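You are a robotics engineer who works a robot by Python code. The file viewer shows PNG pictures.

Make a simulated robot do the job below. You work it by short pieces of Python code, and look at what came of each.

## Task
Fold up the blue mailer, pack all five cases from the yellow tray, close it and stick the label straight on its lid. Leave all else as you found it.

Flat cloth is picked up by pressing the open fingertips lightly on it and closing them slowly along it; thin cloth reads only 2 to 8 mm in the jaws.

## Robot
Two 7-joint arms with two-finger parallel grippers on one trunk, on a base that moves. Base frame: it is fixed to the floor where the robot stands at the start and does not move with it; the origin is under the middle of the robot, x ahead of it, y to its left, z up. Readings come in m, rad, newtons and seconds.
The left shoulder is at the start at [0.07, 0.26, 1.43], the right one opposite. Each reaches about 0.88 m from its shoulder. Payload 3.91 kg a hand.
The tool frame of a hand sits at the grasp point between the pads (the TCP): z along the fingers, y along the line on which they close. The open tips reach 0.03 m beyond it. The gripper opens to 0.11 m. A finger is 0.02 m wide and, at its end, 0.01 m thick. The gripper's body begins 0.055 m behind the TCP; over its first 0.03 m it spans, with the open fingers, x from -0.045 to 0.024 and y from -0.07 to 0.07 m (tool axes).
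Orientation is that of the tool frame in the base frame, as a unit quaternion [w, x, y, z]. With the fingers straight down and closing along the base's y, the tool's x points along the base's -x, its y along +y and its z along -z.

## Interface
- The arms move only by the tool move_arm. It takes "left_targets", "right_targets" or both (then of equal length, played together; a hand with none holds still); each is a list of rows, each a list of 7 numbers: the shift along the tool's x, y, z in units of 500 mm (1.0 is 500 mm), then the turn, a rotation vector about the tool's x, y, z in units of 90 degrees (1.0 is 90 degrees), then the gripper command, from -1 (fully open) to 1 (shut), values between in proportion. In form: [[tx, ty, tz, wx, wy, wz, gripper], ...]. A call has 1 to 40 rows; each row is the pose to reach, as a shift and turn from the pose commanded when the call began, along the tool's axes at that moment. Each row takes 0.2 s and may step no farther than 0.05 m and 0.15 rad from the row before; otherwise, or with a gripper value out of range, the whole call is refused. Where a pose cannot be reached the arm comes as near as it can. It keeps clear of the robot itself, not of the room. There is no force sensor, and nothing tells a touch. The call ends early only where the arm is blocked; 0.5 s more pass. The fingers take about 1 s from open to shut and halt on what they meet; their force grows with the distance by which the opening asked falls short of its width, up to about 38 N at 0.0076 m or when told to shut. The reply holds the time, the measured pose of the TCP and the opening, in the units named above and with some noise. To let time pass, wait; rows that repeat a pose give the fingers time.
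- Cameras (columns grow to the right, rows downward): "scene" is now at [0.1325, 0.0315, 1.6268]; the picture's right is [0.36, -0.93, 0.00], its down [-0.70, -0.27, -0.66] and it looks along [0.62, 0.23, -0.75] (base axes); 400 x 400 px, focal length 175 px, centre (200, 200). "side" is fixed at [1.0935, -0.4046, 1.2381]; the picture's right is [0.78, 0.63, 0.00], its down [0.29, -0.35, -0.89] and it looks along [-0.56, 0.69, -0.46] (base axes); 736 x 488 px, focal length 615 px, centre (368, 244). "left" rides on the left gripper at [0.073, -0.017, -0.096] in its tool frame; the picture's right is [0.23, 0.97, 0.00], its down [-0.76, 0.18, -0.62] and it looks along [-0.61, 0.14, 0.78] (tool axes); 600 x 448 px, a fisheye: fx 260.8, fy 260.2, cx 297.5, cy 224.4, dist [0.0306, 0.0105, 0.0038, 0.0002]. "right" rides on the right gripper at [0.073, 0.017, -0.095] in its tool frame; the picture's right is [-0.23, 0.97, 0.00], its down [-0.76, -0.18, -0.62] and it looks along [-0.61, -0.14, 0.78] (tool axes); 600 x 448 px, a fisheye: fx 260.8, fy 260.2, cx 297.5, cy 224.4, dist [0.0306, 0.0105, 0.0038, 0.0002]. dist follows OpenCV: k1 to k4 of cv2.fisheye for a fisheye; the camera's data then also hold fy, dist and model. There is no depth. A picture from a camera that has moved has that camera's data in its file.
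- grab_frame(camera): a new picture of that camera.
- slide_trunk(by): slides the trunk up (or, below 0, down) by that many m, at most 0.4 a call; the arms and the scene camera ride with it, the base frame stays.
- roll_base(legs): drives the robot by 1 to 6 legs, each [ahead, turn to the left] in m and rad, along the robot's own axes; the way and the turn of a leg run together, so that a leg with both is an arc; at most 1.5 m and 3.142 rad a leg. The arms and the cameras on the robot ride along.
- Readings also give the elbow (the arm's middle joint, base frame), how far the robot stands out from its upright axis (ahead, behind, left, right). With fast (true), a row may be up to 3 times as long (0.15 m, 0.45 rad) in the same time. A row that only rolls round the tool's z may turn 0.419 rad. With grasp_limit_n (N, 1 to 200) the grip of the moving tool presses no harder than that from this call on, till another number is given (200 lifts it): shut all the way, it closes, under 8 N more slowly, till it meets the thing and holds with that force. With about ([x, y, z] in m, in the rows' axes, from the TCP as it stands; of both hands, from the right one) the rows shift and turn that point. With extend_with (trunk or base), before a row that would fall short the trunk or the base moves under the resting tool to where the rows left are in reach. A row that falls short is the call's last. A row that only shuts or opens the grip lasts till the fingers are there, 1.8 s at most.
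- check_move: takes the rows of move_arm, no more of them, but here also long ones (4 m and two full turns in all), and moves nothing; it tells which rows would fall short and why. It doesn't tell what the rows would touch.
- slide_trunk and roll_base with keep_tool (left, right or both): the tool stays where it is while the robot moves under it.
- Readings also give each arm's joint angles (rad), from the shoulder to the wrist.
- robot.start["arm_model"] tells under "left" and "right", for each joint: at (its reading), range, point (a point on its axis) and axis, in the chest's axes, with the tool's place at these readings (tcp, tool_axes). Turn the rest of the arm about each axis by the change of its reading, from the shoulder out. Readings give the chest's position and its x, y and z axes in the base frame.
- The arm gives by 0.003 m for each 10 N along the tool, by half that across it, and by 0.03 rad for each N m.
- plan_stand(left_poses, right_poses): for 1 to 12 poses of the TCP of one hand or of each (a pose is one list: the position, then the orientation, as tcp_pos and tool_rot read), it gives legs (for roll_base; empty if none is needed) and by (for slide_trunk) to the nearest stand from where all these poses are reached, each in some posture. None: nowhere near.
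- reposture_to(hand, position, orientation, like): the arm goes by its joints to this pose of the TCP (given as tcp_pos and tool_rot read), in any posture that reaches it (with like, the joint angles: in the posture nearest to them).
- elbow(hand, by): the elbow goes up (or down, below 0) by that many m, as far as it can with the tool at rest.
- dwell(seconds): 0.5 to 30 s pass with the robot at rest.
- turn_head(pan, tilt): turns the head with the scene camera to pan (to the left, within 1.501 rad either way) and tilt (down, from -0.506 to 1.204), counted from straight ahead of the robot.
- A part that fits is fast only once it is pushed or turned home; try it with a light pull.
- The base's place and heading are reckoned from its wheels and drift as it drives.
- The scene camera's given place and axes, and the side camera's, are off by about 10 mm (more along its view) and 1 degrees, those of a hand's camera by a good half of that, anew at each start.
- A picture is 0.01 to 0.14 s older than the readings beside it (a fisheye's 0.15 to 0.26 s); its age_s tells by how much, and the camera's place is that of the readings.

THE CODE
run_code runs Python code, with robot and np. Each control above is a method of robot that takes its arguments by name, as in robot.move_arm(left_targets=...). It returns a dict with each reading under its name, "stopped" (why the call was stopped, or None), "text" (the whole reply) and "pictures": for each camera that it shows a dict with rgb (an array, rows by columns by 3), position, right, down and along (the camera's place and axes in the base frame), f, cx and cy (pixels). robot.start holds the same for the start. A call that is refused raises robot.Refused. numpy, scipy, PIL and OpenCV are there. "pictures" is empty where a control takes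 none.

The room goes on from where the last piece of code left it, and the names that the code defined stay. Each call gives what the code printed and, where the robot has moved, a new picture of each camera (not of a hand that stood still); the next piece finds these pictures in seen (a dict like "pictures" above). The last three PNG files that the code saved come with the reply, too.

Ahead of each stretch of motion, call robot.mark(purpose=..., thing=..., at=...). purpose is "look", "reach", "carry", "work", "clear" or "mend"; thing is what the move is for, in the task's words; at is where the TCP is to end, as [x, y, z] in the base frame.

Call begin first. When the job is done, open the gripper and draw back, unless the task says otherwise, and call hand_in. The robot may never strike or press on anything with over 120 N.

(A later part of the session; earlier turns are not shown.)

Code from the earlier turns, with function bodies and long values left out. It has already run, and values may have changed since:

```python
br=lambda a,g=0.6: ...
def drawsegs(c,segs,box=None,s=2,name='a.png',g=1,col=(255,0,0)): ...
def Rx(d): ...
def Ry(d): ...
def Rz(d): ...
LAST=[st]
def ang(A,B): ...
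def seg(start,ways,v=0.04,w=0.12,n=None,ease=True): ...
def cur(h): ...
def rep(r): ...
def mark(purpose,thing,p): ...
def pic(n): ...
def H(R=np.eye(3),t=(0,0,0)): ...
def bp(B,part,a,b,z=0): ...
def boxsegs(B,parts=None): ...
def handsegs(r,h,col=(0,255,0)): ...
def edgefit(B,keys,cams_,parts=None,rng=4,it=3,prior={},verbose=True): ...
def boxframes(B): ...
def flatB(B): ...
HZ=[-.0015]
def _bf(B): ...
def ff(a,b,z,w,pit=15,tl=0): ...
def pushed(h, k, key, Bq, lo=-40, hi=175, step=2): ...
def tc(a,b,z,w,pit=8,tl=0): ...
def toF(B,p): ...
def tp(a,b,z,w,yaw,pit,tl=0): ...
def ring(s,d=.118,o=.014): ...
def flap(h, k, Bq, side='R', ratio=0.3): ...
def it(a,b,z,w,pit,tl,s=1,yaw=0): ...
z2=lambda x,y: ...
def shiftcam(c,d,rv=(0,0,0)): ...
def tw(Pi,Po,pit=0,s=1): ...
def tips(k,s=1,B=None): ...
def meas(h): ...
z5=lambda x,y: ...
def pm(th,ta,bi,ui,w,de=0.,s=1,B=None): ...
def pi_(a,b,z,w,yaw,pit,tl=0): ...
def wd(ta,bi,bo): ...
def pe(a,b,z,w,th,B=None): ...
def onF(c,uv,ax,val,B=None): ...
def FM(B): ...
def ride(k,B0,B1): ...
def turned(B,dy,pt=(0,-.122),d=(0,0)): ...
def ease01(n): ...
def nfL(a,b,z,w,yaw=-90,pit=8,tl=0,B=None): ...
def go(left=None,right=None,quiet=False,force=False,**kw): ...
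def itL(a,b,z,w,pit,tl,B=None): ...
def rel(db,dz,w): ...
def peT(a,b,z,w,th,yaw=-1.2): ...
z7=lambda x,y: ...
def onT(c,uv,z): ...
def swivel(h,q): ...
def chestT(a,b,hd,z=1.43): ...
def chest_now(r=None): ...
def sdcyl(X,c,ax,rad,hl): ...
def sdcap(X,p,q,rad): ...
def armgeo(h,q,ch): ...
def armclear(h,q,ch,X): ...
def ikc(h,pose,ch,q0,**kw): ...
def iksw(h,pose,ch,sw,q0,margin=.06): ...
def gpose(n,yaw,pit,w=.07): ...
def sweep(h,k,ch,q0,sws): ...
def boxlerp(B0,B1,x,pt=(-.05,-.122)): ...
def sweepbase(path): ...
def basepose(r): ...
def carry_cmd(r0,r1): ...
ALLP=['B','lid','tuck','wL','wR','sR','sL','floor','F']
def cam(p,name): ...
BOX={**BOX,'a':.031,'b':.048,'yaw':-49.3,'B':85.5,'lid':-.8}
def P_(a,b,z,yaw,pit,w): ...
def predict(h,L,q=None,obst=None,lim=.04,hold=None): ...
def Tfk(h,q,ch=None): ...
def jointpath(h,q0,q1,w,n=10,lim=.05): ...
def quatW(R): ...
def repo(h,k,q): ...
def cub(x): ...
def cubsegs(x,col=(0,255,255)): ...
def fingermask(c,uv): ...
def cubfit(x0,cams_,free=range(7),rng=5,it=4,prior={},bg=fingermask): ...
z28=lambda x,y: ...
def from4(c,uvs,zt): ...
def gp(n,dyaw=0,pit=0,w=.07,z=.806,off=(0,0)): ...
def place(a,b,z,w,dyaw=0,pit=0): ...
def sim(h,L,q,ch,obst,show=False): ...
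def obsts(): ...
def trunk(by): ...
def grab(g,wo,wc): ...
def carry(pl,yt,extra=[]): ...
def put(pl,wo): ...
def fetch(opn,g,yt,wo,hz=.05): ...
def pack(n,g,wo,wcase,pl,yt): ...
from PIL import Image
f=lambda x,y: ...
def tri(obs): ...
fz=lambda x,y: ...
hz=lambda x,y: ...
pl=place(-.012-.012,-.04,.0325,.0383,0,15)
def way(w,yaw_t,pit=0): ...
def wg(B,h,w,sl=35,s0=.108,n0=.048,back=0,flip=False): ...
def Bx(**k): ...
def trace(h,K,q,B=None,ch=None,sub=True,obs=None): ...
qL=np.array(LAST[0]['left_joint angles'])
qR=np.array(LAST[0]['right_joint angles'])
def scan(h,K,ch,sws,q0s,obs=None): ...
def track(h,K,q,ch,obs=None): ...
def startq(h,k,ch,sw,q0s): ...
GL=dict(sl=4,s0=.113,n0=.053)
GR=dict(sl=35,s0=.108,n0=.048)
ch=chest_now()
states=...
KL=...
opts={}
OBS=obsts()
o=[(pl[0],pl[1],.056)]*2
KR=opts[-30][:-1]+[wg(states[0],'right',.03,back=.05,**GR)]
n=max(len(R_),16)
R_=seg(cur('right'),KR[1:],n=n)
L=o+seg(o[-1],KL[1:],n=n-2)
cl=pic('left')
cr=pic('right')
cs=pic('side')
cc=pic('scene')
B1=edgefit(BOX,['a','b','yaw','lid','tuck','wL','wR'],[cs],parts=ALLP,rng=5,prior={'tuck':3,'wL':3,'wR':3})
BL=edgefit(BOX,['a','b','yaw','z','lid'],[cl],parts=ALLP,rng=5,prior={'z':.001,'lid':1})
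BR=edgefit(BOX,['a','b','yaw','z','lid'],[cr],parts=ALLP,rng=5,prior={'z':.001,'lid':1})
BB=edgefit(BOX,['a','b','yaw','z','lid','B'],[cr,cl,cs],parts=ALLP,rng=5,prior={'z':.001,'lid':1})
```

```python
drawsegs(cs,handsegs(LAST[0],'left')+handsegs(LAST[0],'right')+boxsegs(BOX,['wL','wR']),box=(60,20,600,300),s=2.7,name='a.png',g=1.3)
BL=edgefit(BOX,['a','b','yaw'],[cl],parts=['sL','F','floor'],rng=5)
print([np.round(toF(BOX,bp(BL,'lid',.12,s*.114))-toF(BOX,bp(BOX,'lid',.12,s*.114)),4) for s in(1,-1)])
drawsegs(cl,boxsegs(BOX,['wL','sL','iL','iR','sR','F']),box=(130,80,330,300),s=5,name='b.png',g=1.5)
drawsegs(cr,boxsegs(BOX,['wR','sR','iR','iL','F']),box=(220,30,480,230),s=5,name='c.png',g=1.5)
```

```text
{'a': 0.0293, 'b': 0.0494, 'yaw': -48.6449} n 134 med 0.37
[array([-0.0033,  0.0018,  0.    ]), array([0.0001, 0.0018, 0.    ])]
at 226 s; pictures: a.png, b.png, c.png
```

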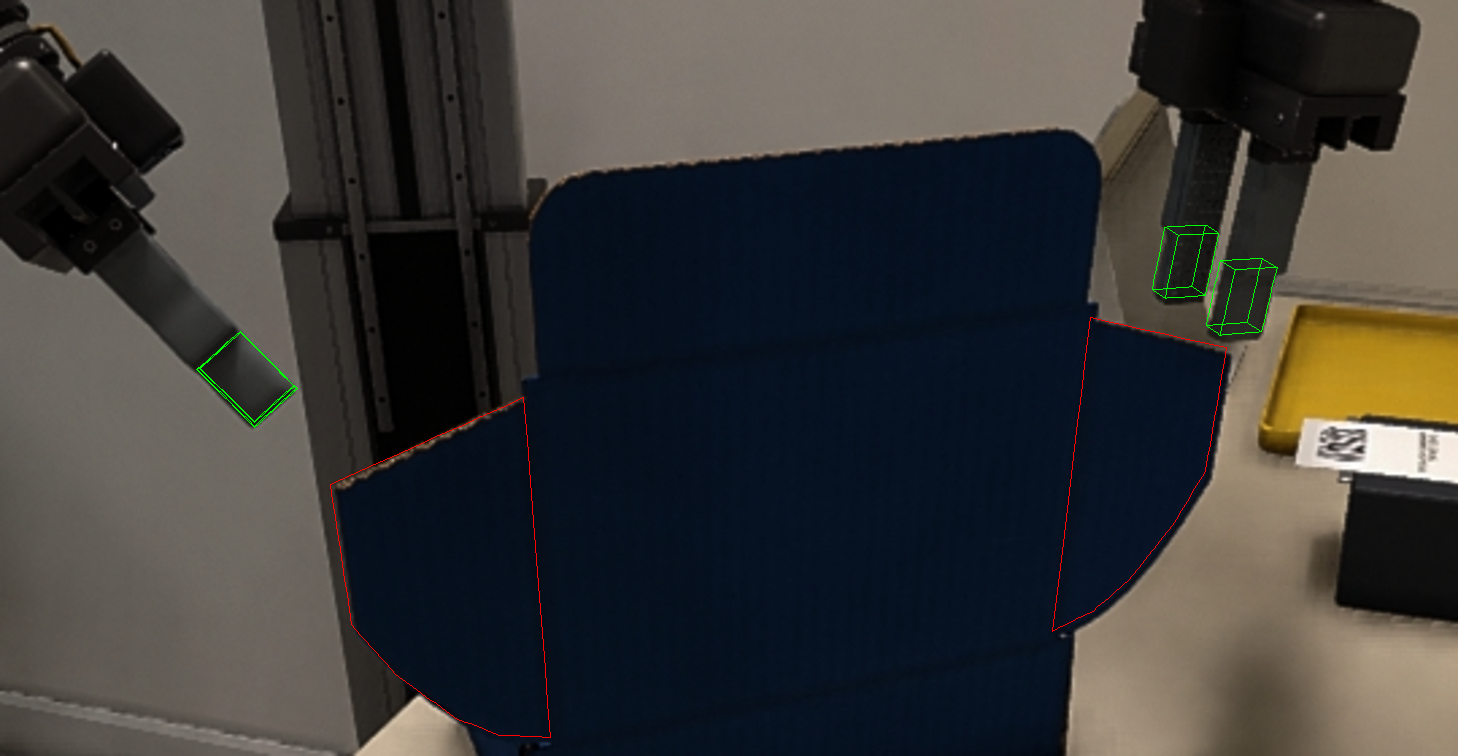

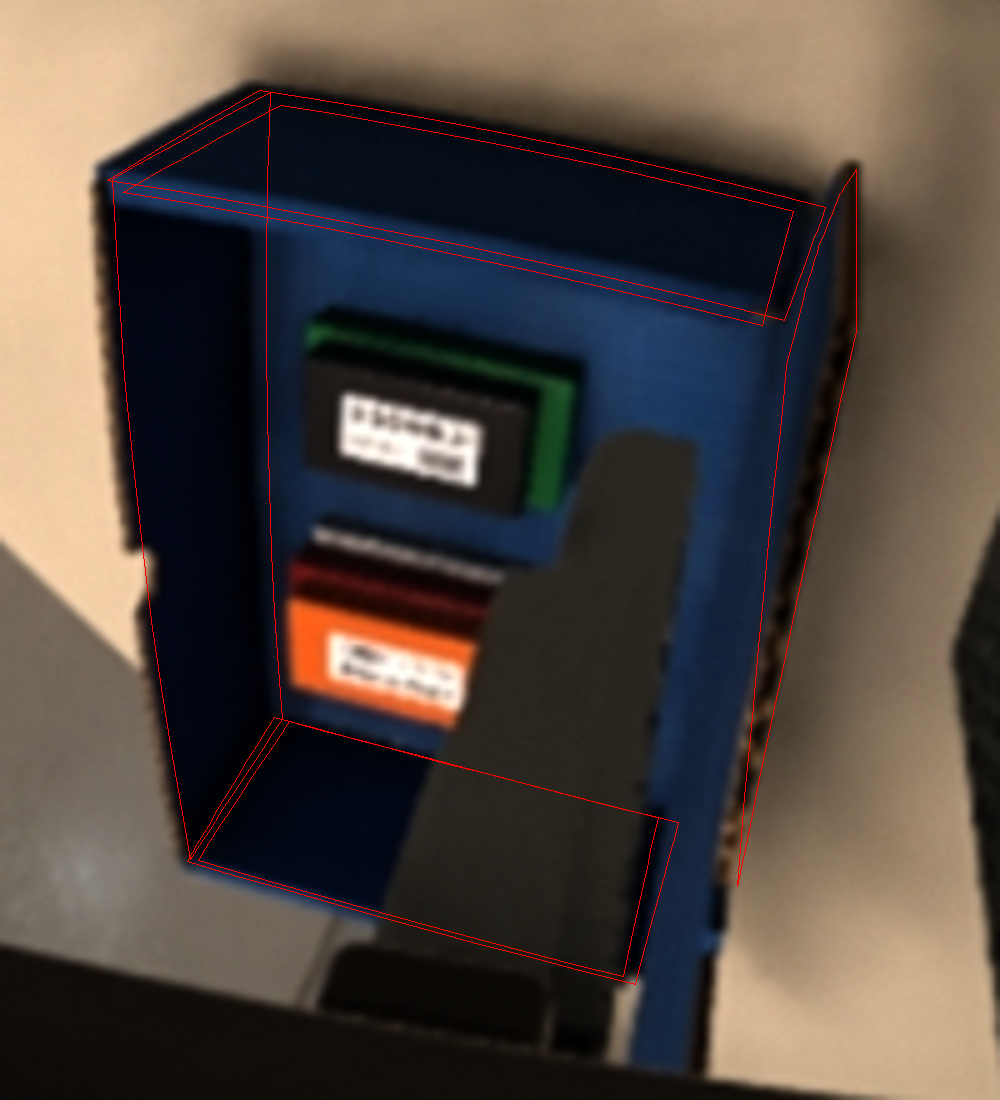

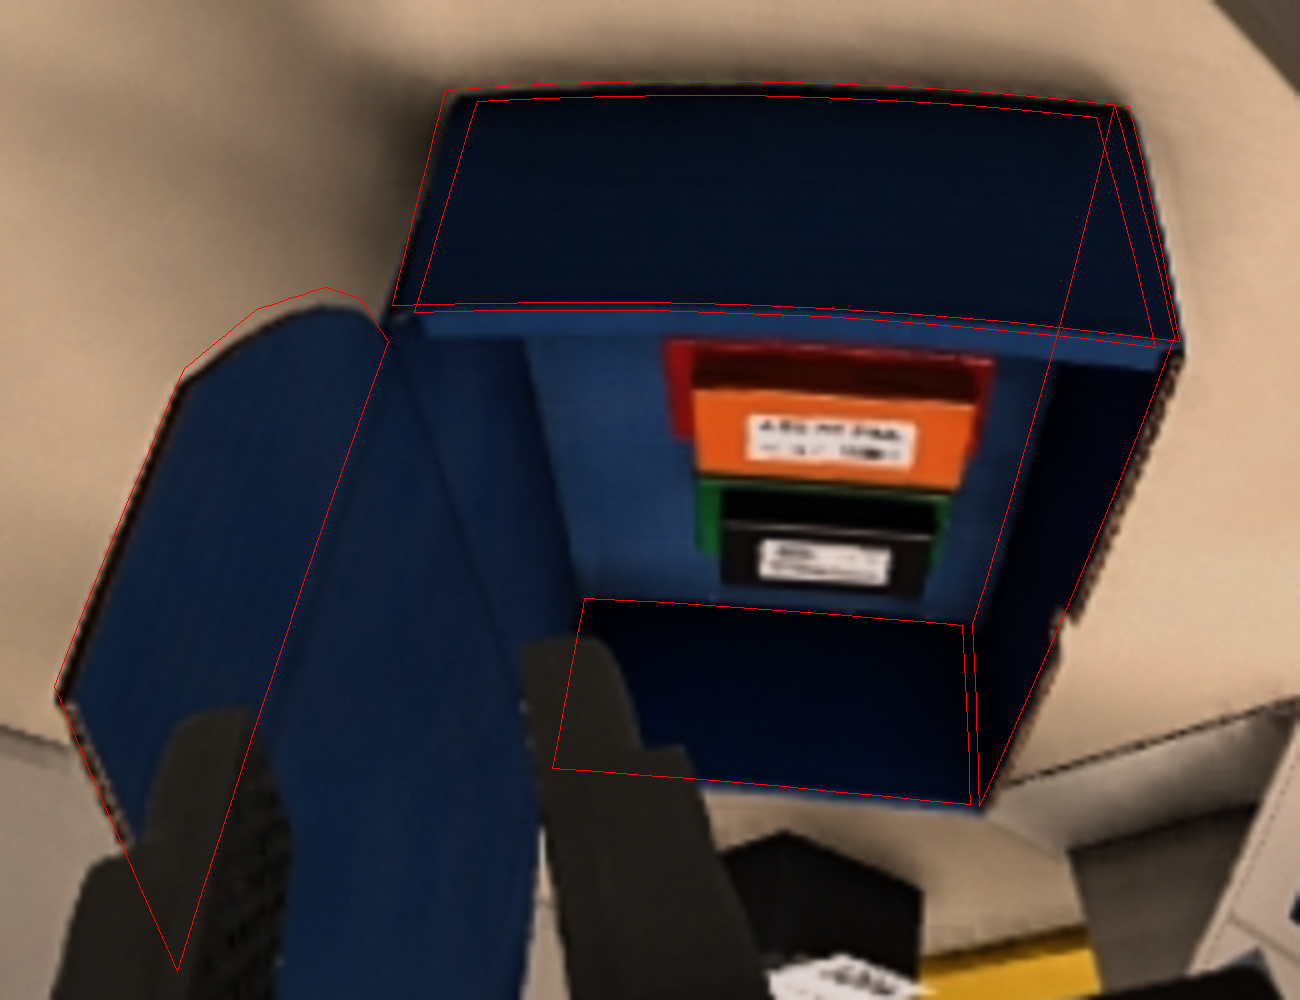

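```python
def shiftB(B,da=0,db=0,dz=0):
    b=dict(B);v=Rz(B['yaw'])@[da,db,0];b['a']+=v[0];b['b']+=v[1];b['z']+=dz;return b
OFF={'left':(-.001,.001,0),'right':(0,.004,.001)}
def WG(h,w,back=0,**st): return wg(shiftB(Bx(**st),*OFF[h]),h,w,back=back,**(GL if h=='left' else GR))
def ez(n):
    s=np.ones(n);s[0]=.55;s[-1]=.45;return np.cumsum(s)/s.sum()
PW=.001
g=WG('left',.014)
mark('reach','left lid wing',g[0])
r=go(seg(cur('left'),[g],v=.018)+[WG('left',PW)],quiet=True);print('grip',r['left_gripper_width'])
assert r['left_gripper_width']<.006
L=[WG('left',PW,lid=-1+23*t) for t in ez(5)]
mark('work','lid of the mailer',L[-1][0]);r=go(L)
cl=pic('left');cr=pic('right');cs=pic('side')
B1=edgefit(Bx(lid=22),['a','b','yaw','lid','B','wL','wR'],[cs],parts=ALLP,rng=6,prior={'wL':3,'wR':3,'B':2})
drawsegs(cr,boxsegs(shiftB(Bx(lid=22),*OFF['right']),['wR','sR']),s=2.2,name='a.png',g=1.3)
drawsegs(cs,boxsegs(B1,['wR','wL','lid','tuck','B']),box=(60,20,600,380),s=2.5,name='b.png',g=1.3)
```

```text
grip 0.0017
t 229.5 stopped None chest z 1.3449
  left [0.1848 0.1282 1.0169] off mm [-2.   1.9  1.6] deg [ 1.  -0.5  0.2] w 0.0017 q [ 1.66  0.8  -2.    1.64 -1.   -0.19  1.04] el [0.2  0.41 1.36]
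  right [-0.1082 -0.1145  1.0423] off mm [-1.8 -2.1 -2. ] deg [-0.1  0.4 -1.1] w 0.0297 q [ 1.11 -0.02 -0.37  0.68 -1.4  -0.64 -0.13] el [-0.44  0.    1.2 ]
{'a': 0.0325, 'b': 0.0473, 'yaw': -49.3912, 'lid': 17.5743, 'B': 88.196, 'wL': 0.6506, 'wR': 1.2086} n 256 med 0.35
at 230 s; pictures: scene, left, side, a.png, b.png
```

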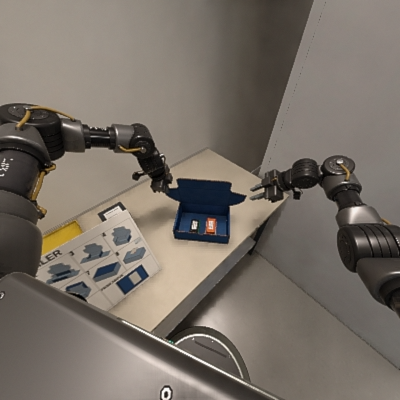

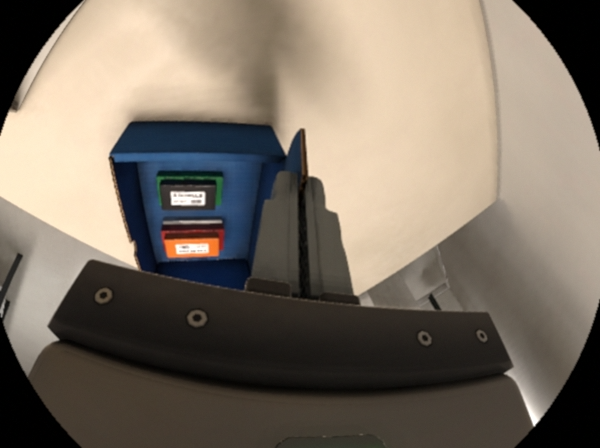

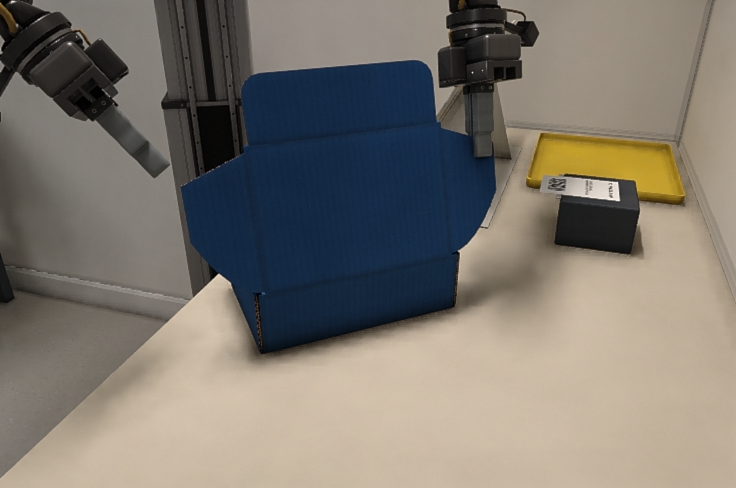

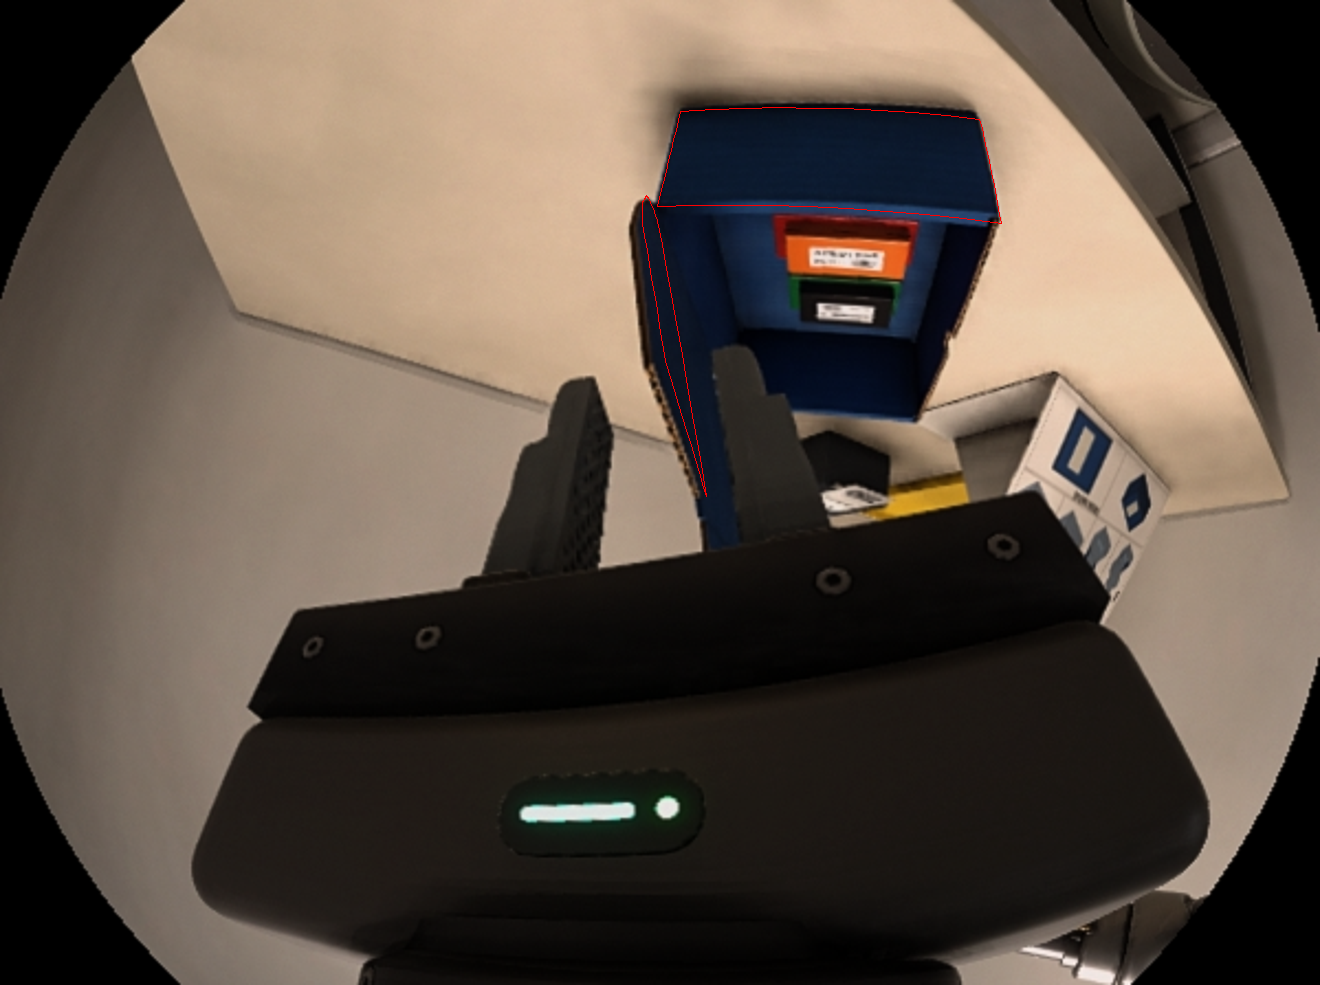

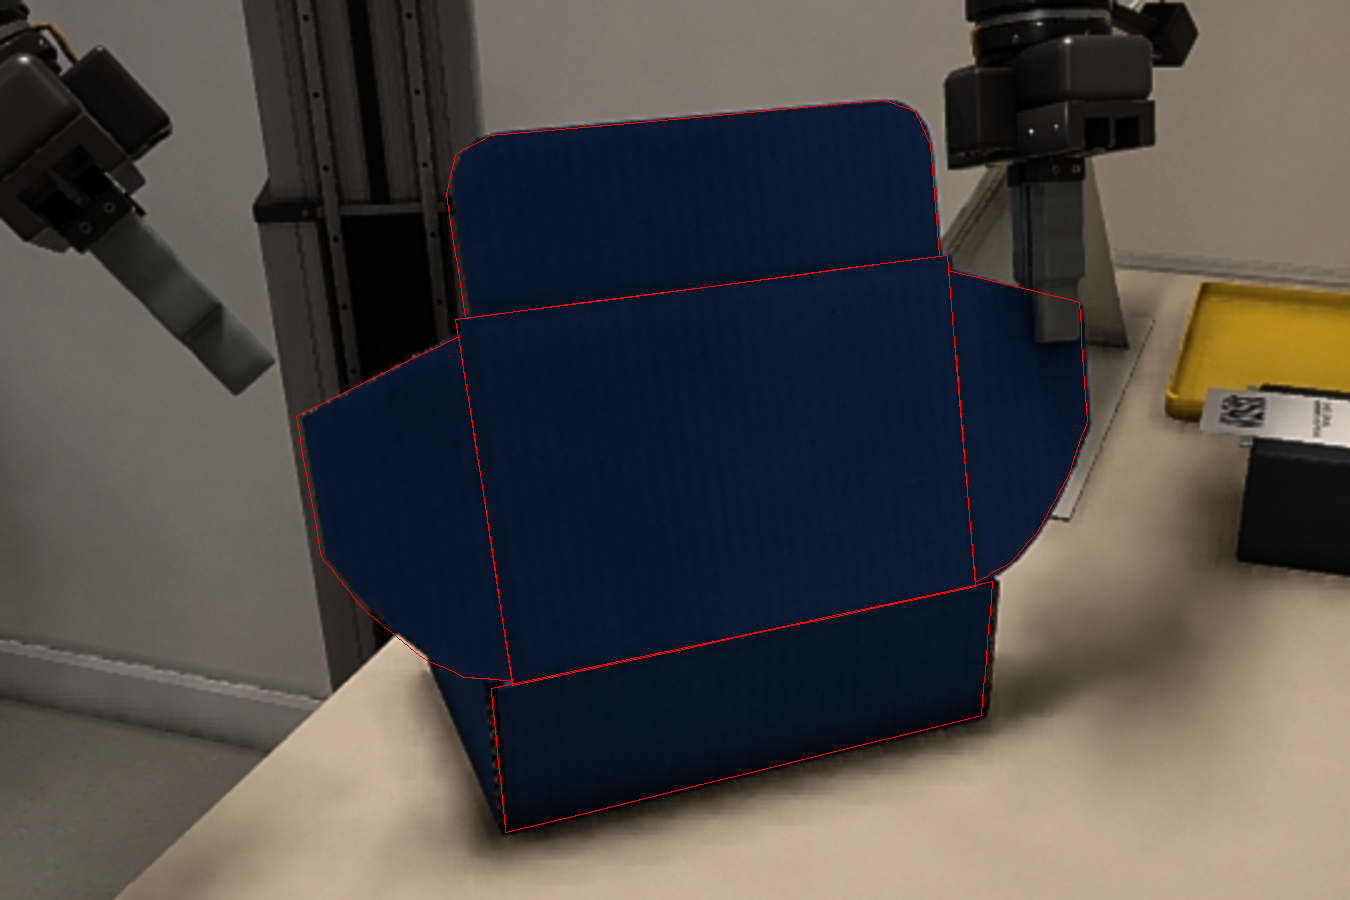

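```python
OFF['right']=(.0015,.004,.001)
g=WG('right',.016,lid=21.5)
mark('reach','right lid wing',g[0])
r=go(right=seg(cur('right'),[g],v=.02)+[WG('right',.0018,lid=21.5)],quiet=True);print('grip',r['right_gripper_width']);rep(r)
assert r['right_gripper_width']<.006
ts=ez(14);lidf=lambda t:22-8*min(1,t/.5)
L=[WG('left',PW,lid=lidf(t),wL=1+94*t) for t in ts];R_=[WG('right',.0018,lid=lidf(t)-.5*(1-t),wR=1.5+94.5*t) for t in ts]
mark('work','lid wings of the mailer',L[-1][0]);r=go(L,R_)
cl=pic('left');cr=pic('right');cs=pic('side');cc=pic('scene')
B1=edgefit(Bx(lid=12,B=87.5,wL=95,wR=96),['a','b','yaw','lid','B','wR'],[cs],parts=ALLP,rng=6,prior={'wR':5,'B':2})
drawsegs(cs,boxsegs(B1,['wR','wL','lid','tuck','B']),box=(60,20,600,380),s=2.5,name='c.png',g=1.3)
Image.fromarray(br(cl['rgb'],1.4)).resize((1200,896),Image.LANCZOS).save('a.png');Image.fromarray(br(cr['rgb'],1.4)).resize((1200,896),Image.LANCZOS).save('b.png')
```

```text
grip 0.0019
t 231.9 stopped None chest z 1.3448
  left [0.1848 0.1281 1.0168] off mm [-1.9  1.7  1.5] deg [0.8 0.  0.5] w 0.0017 q [ 1.66  0.81 -2.    1.64 -1.   -0.19  1.04] el [0.2  0.41 1.36]
  right [-0.0755 -0.105   1.0046] off mm [-3.7 -2.5 -2. ] deg [-0.1  0.7 -0.9] w 0.0019 q [ 1.14 -0.1  -0.43  0.43 -1.2  -0.57 -0.32] el [-0.41  0.01  1.21]
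t 235.6 stopped None chest z 1.3475
  left [0.1176 0.1131 1.0131] off mm [-1.6  0.7  1.7] deg [ 0.1 -0.1 -0.2] w 0.0017 q [ 1.53  0.68 -1.76  1.67 -1.28 -0.28  2.85] el [0.18 0.36 1.33]
  right [-0.0479 -0.0254  1.0002] off mm [-2.  -4.1 -0.3] deg [ 0.1  0.1 -0.9] w 0.0019 q [ 0.75 -0.12 -1.09  1.35  0.13 -1.36  0.89] el [-0.43  0.1   1.08]
{'a': 0.0315, 'b': 0.0368, 'yaw': -46.6556, 'lid': 9.8845, 'B': 89.1925, 'wR': 99.6117} n 269 med 0.88
at 236 s; pictures: scene, right, left, side, c.png, a.png, b.png
```

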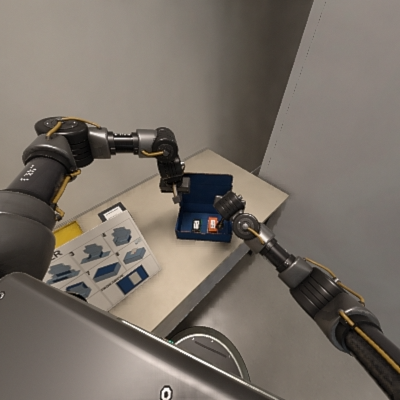

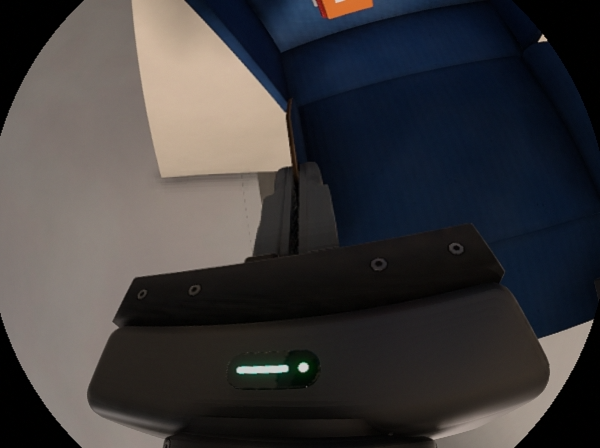

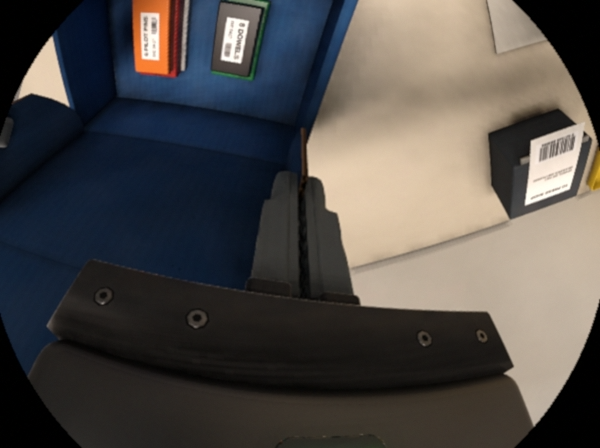

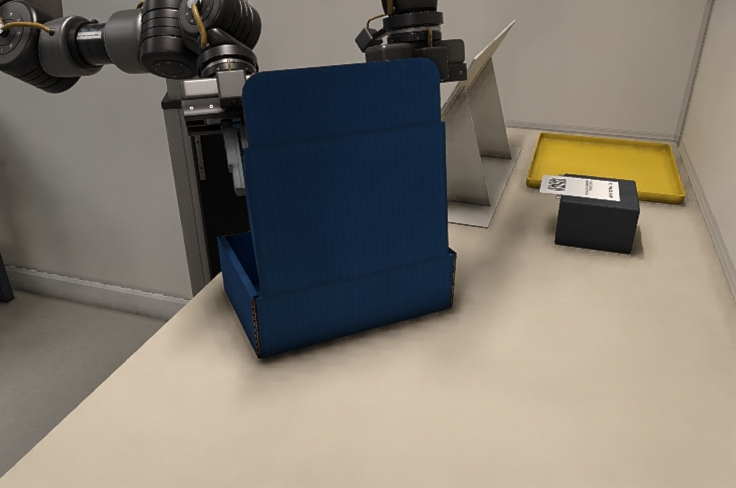

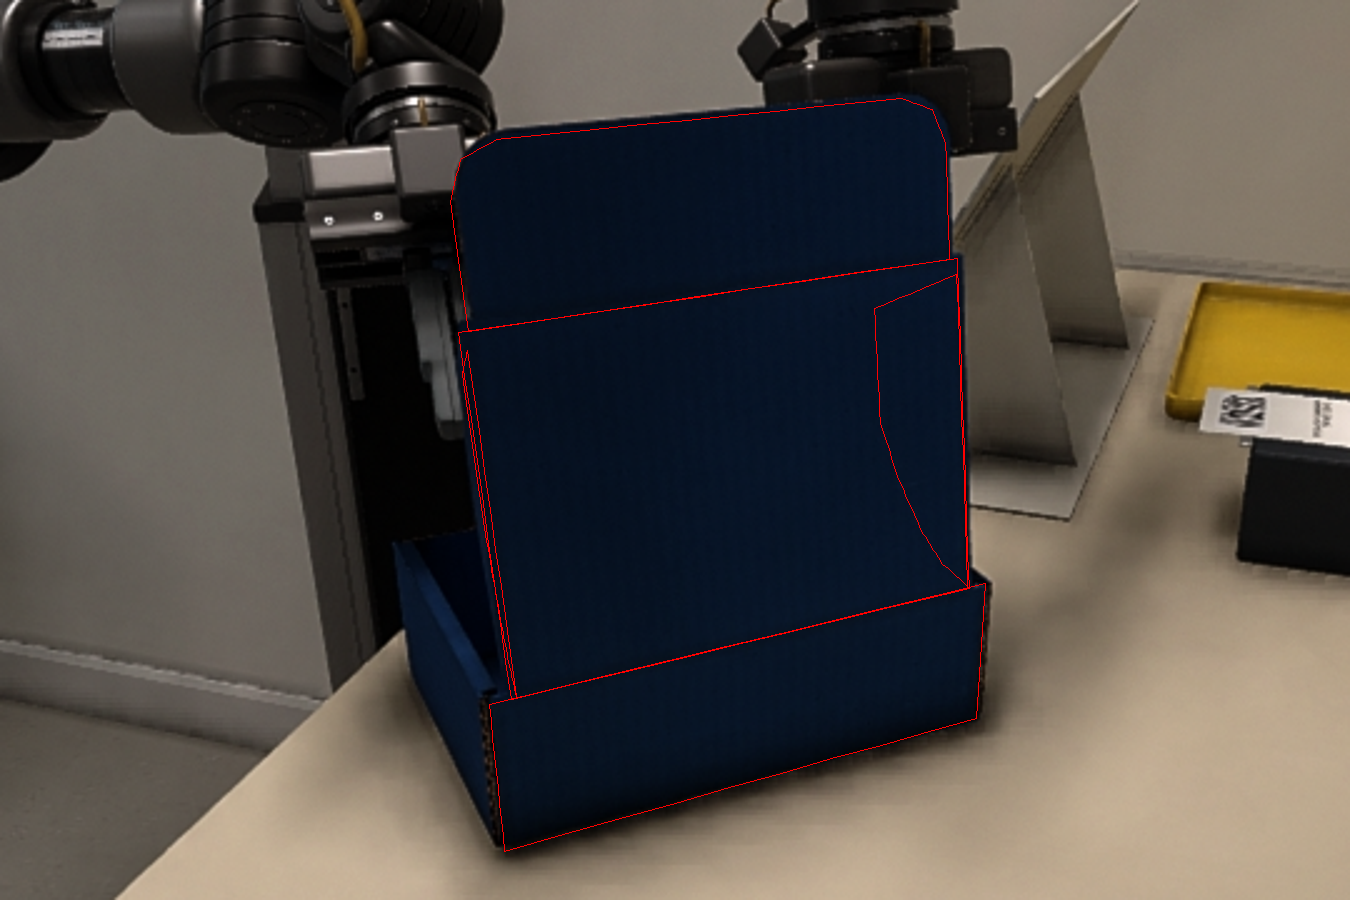

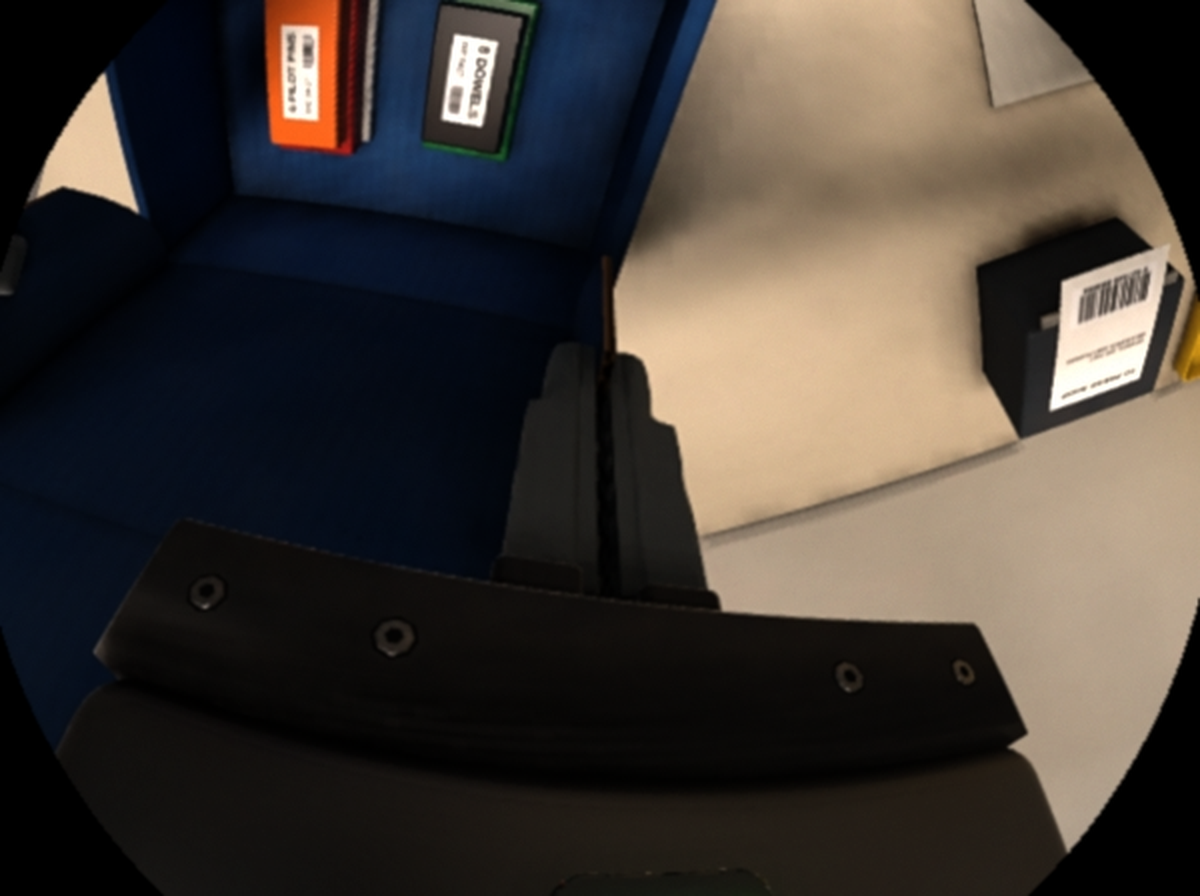

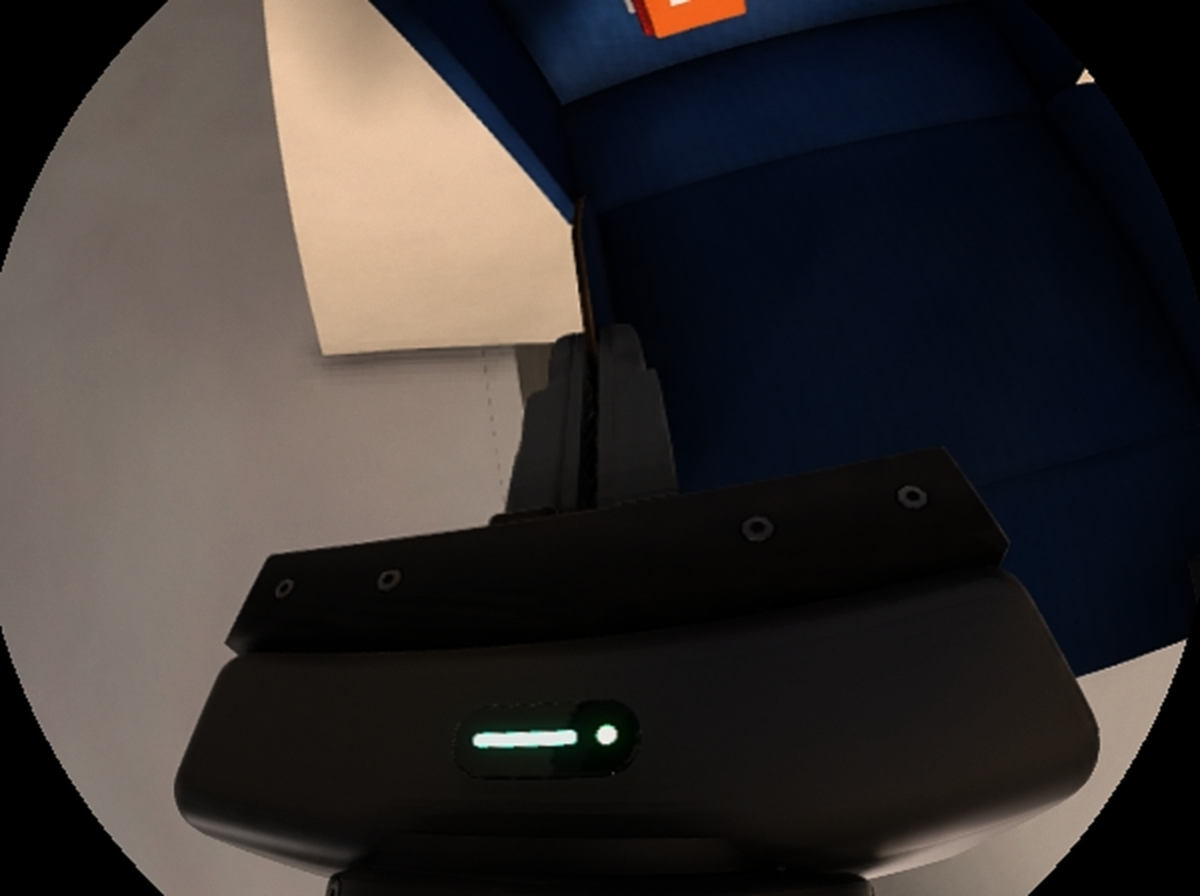

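```python
B2=edgefit(B1,['a','b','yaw','z','lid','B'],[cs],parts=['B','lid','tuck','sR','floor'],rng=5,prior={'B':2})
B3=edgefit(B2,['a','b','yaw','z','lid','B'],[cs,cl,cr],parts=['B','lid','tuck','sR','sL','iR','iL','floor'],rng=5,prior={'B':2})
def wingang(B,h):
    s=1 if h=='left' else -1;p,R,w=meas(h);M=np.linalg.inv(boxframes(B)['lid']);q=(M@np.r_[p+R@[0,0,.02],1])[:3];n=M[:3,:3]@R[:,1]
    return np.round(q,4),round(90+np.degrees(np.arctan2(.114-s*q[1],q[2]+.0015)),1),np.round(n,3)
for B in(B2,B3): print(wingang(B,'left'),wingang(B,'right'))
print(HZ,[wingang(shiftB(Bx(lid=14),*OFF[h]),h) for h in('left','right')])
B3.update(wL=93,wR=98)
drawsegs(cl,boxsegs(B3,['wL','sL','iL','iR','wR','B']),box=(0,0,400,300),s=3.3,name='a.png',g=2.2)
drawsegs(cr,boxsegs(B3,['wL','sL','iL','iR','sR','wR','B']),box=(170,0,600,300),s=3.2,name='b.png',g=2.2)
drawsegs(cs,boxsegs(B2,['sR','lid','tuck','B','floor']),box=(190,40,490,380),s=3.5,name='c.png',g=1.5)
```

```text
{'a': 0.0354, 'b': 0.0317, 'yaw': -45.5598, 'z': 0.8068, 'lid': 5.9699, 'B': 93.0314} n 206 med 0.79
{'a': 0.038, 'b': 0.0304, 'yaw': -44.0623, 'z': 0.8078, 'lid': 3.0309, 'B': 96.0346} n 326 med 1.54
(array([0.1206, 0.1155, 0.053 ]), np.float64(88.5), array([-0.01 ,  1.   ,  0.015])) (array([ 0.1142, -0.1019,  0.0621]), np.float64(100.8), array([-0.013,  0.982, -0.187]))
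(array([0.1192, 0.1145, 0.0487]), np.float64(89.5), array([-0.014,  1.   , -0.011])) (array([ 0.1137, -0.1026,  0.0634]), np.float64(100.0), array([-0.018,  0.977, -0.212]))
[-0.002] [(array([0.1249, 0.108 , 0.0527]), np.float64(96.3), array([0.002, 0.997, 0.083])), (array([ 0.1156, -0.1123,  0.0497]), np.float64(91.9), array([-0.004,  0.993, -0.12 ]))]
at 236 s; pictures: a.png, b.png, c.png
```

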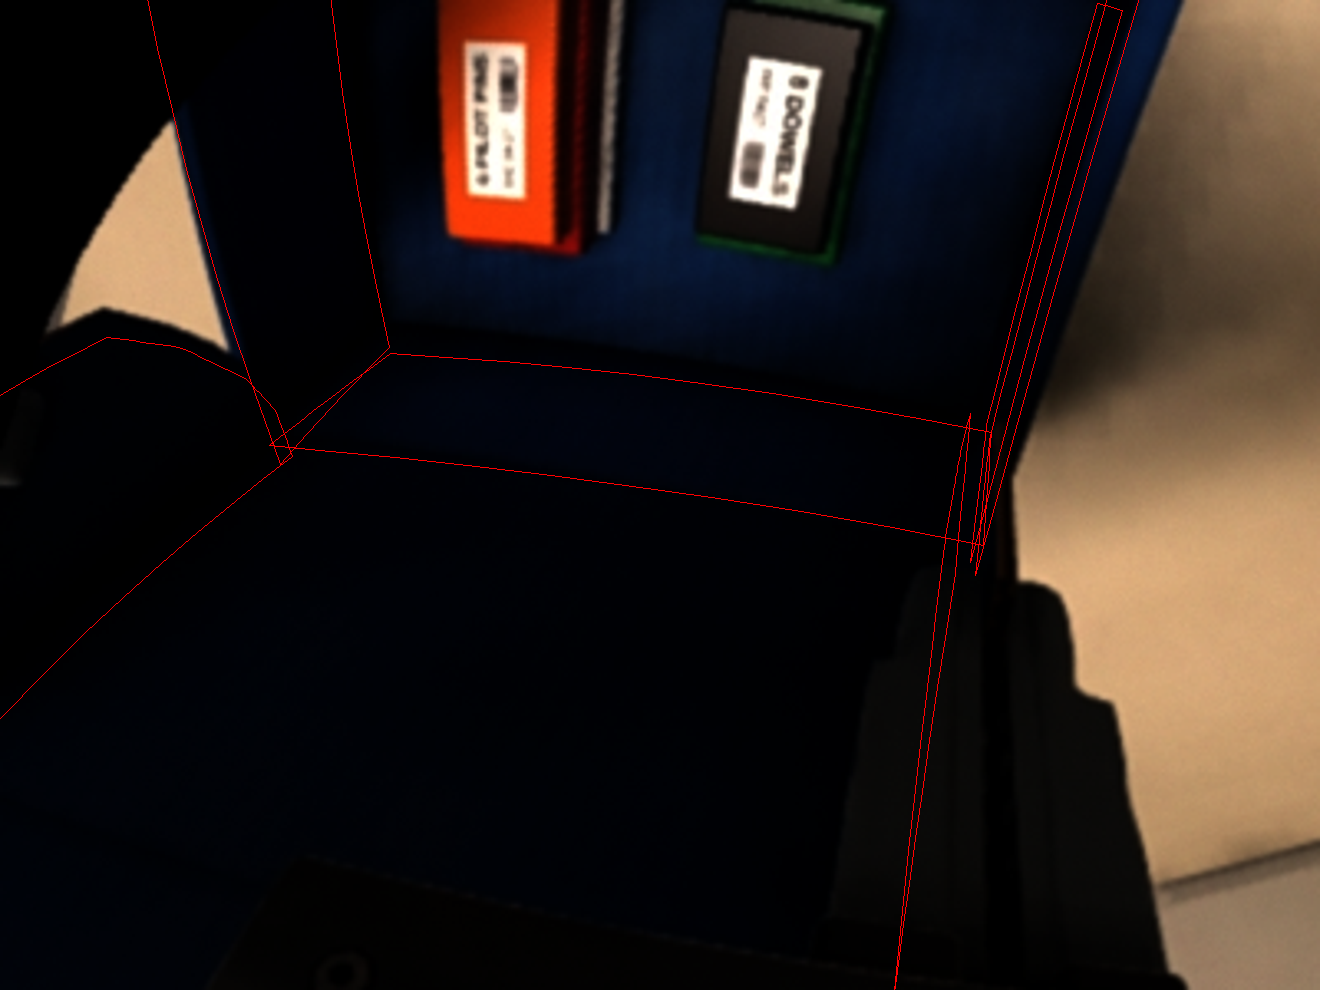

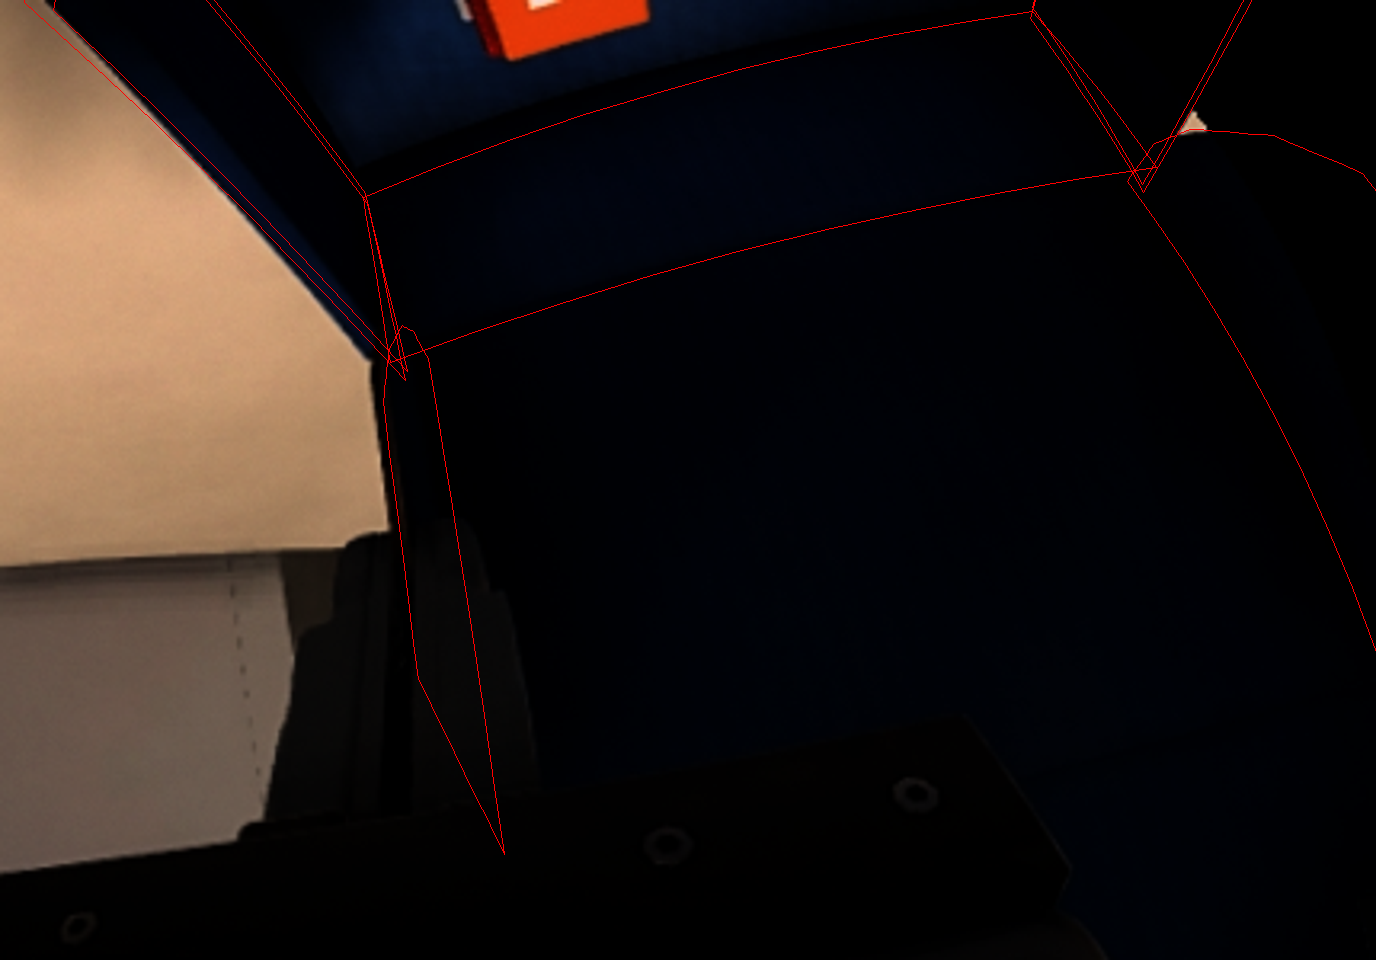

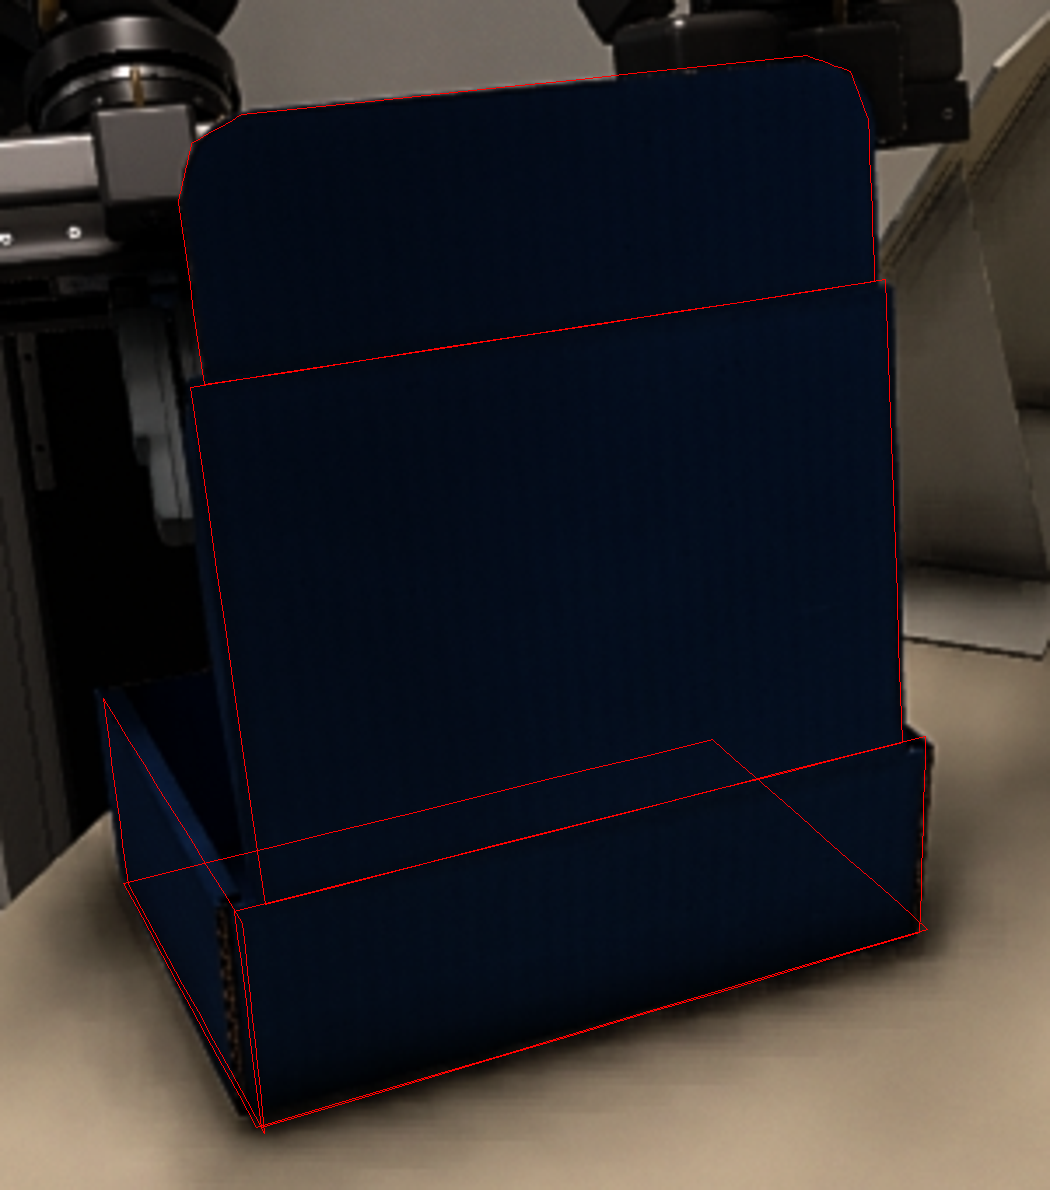

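```python
_bf0=_bf
def boxframes(B):
    f=_bf0(B)
    if B.get('tp',0) or B.get('tr',0):
        F=f['floor'];M=F@H(Ry(B.get('tp',0))@Rx(B.get('tr',0)),(0,0,0))@np.linalg.inv(F);f={k:M@v for k,v in f.items()}
    return f
B0=Bx(a=.0315,b=.038,yaw=-47,lid=10,B=89,wL=93,wR=98,tp=0.01,tr=0.01)
B4=edgefit(B0,['a','b','yaw','z','lid','tp','tr'],[cs,cl,cr],parts=['B','lid','tuck','sR','sL','floor','wR','wL'],rng=6,it=4)
print(wingang(B4,'left'),wingang(B4,'right'))
drawsegs(cl,boxsegs(B4,['wL','sL','iL','iR','wR','B']),box=(0,0,400,300),s=3.3,name='a.png',g=.5)
drawsegs(cr,boxsegs(B4,['wL','sL','iL','iR','sR','wR','B']),box=(170,0,600,300),s=3.2,name='b.png',g=.5)
drawsegs(cs,boxsegs(B4,['sR','lid','tuck','B','floor']),box=(190,40,490,380),s=3.5,name='c.png',g=.6)
```

```text
{'a': 0.0328, 'b': 0.036, 'yaw': -46.0994, 'z': 0.804, 'lid': 11.1688, 'tp': -1.395, 'tr': -0.7752} n 356 med 0.86
(array([0.1251, 0.1118, 0.047 ]), np.float64(92.6), array([0.006, 1.   , 0.022])) (array([ 0.1158, -0.1054,  0.0549]), np.float64(98.6), array([-0.007,  0.984, -0.18 ]))
at 236 s; pictures: a.png, b.png, c.png
```

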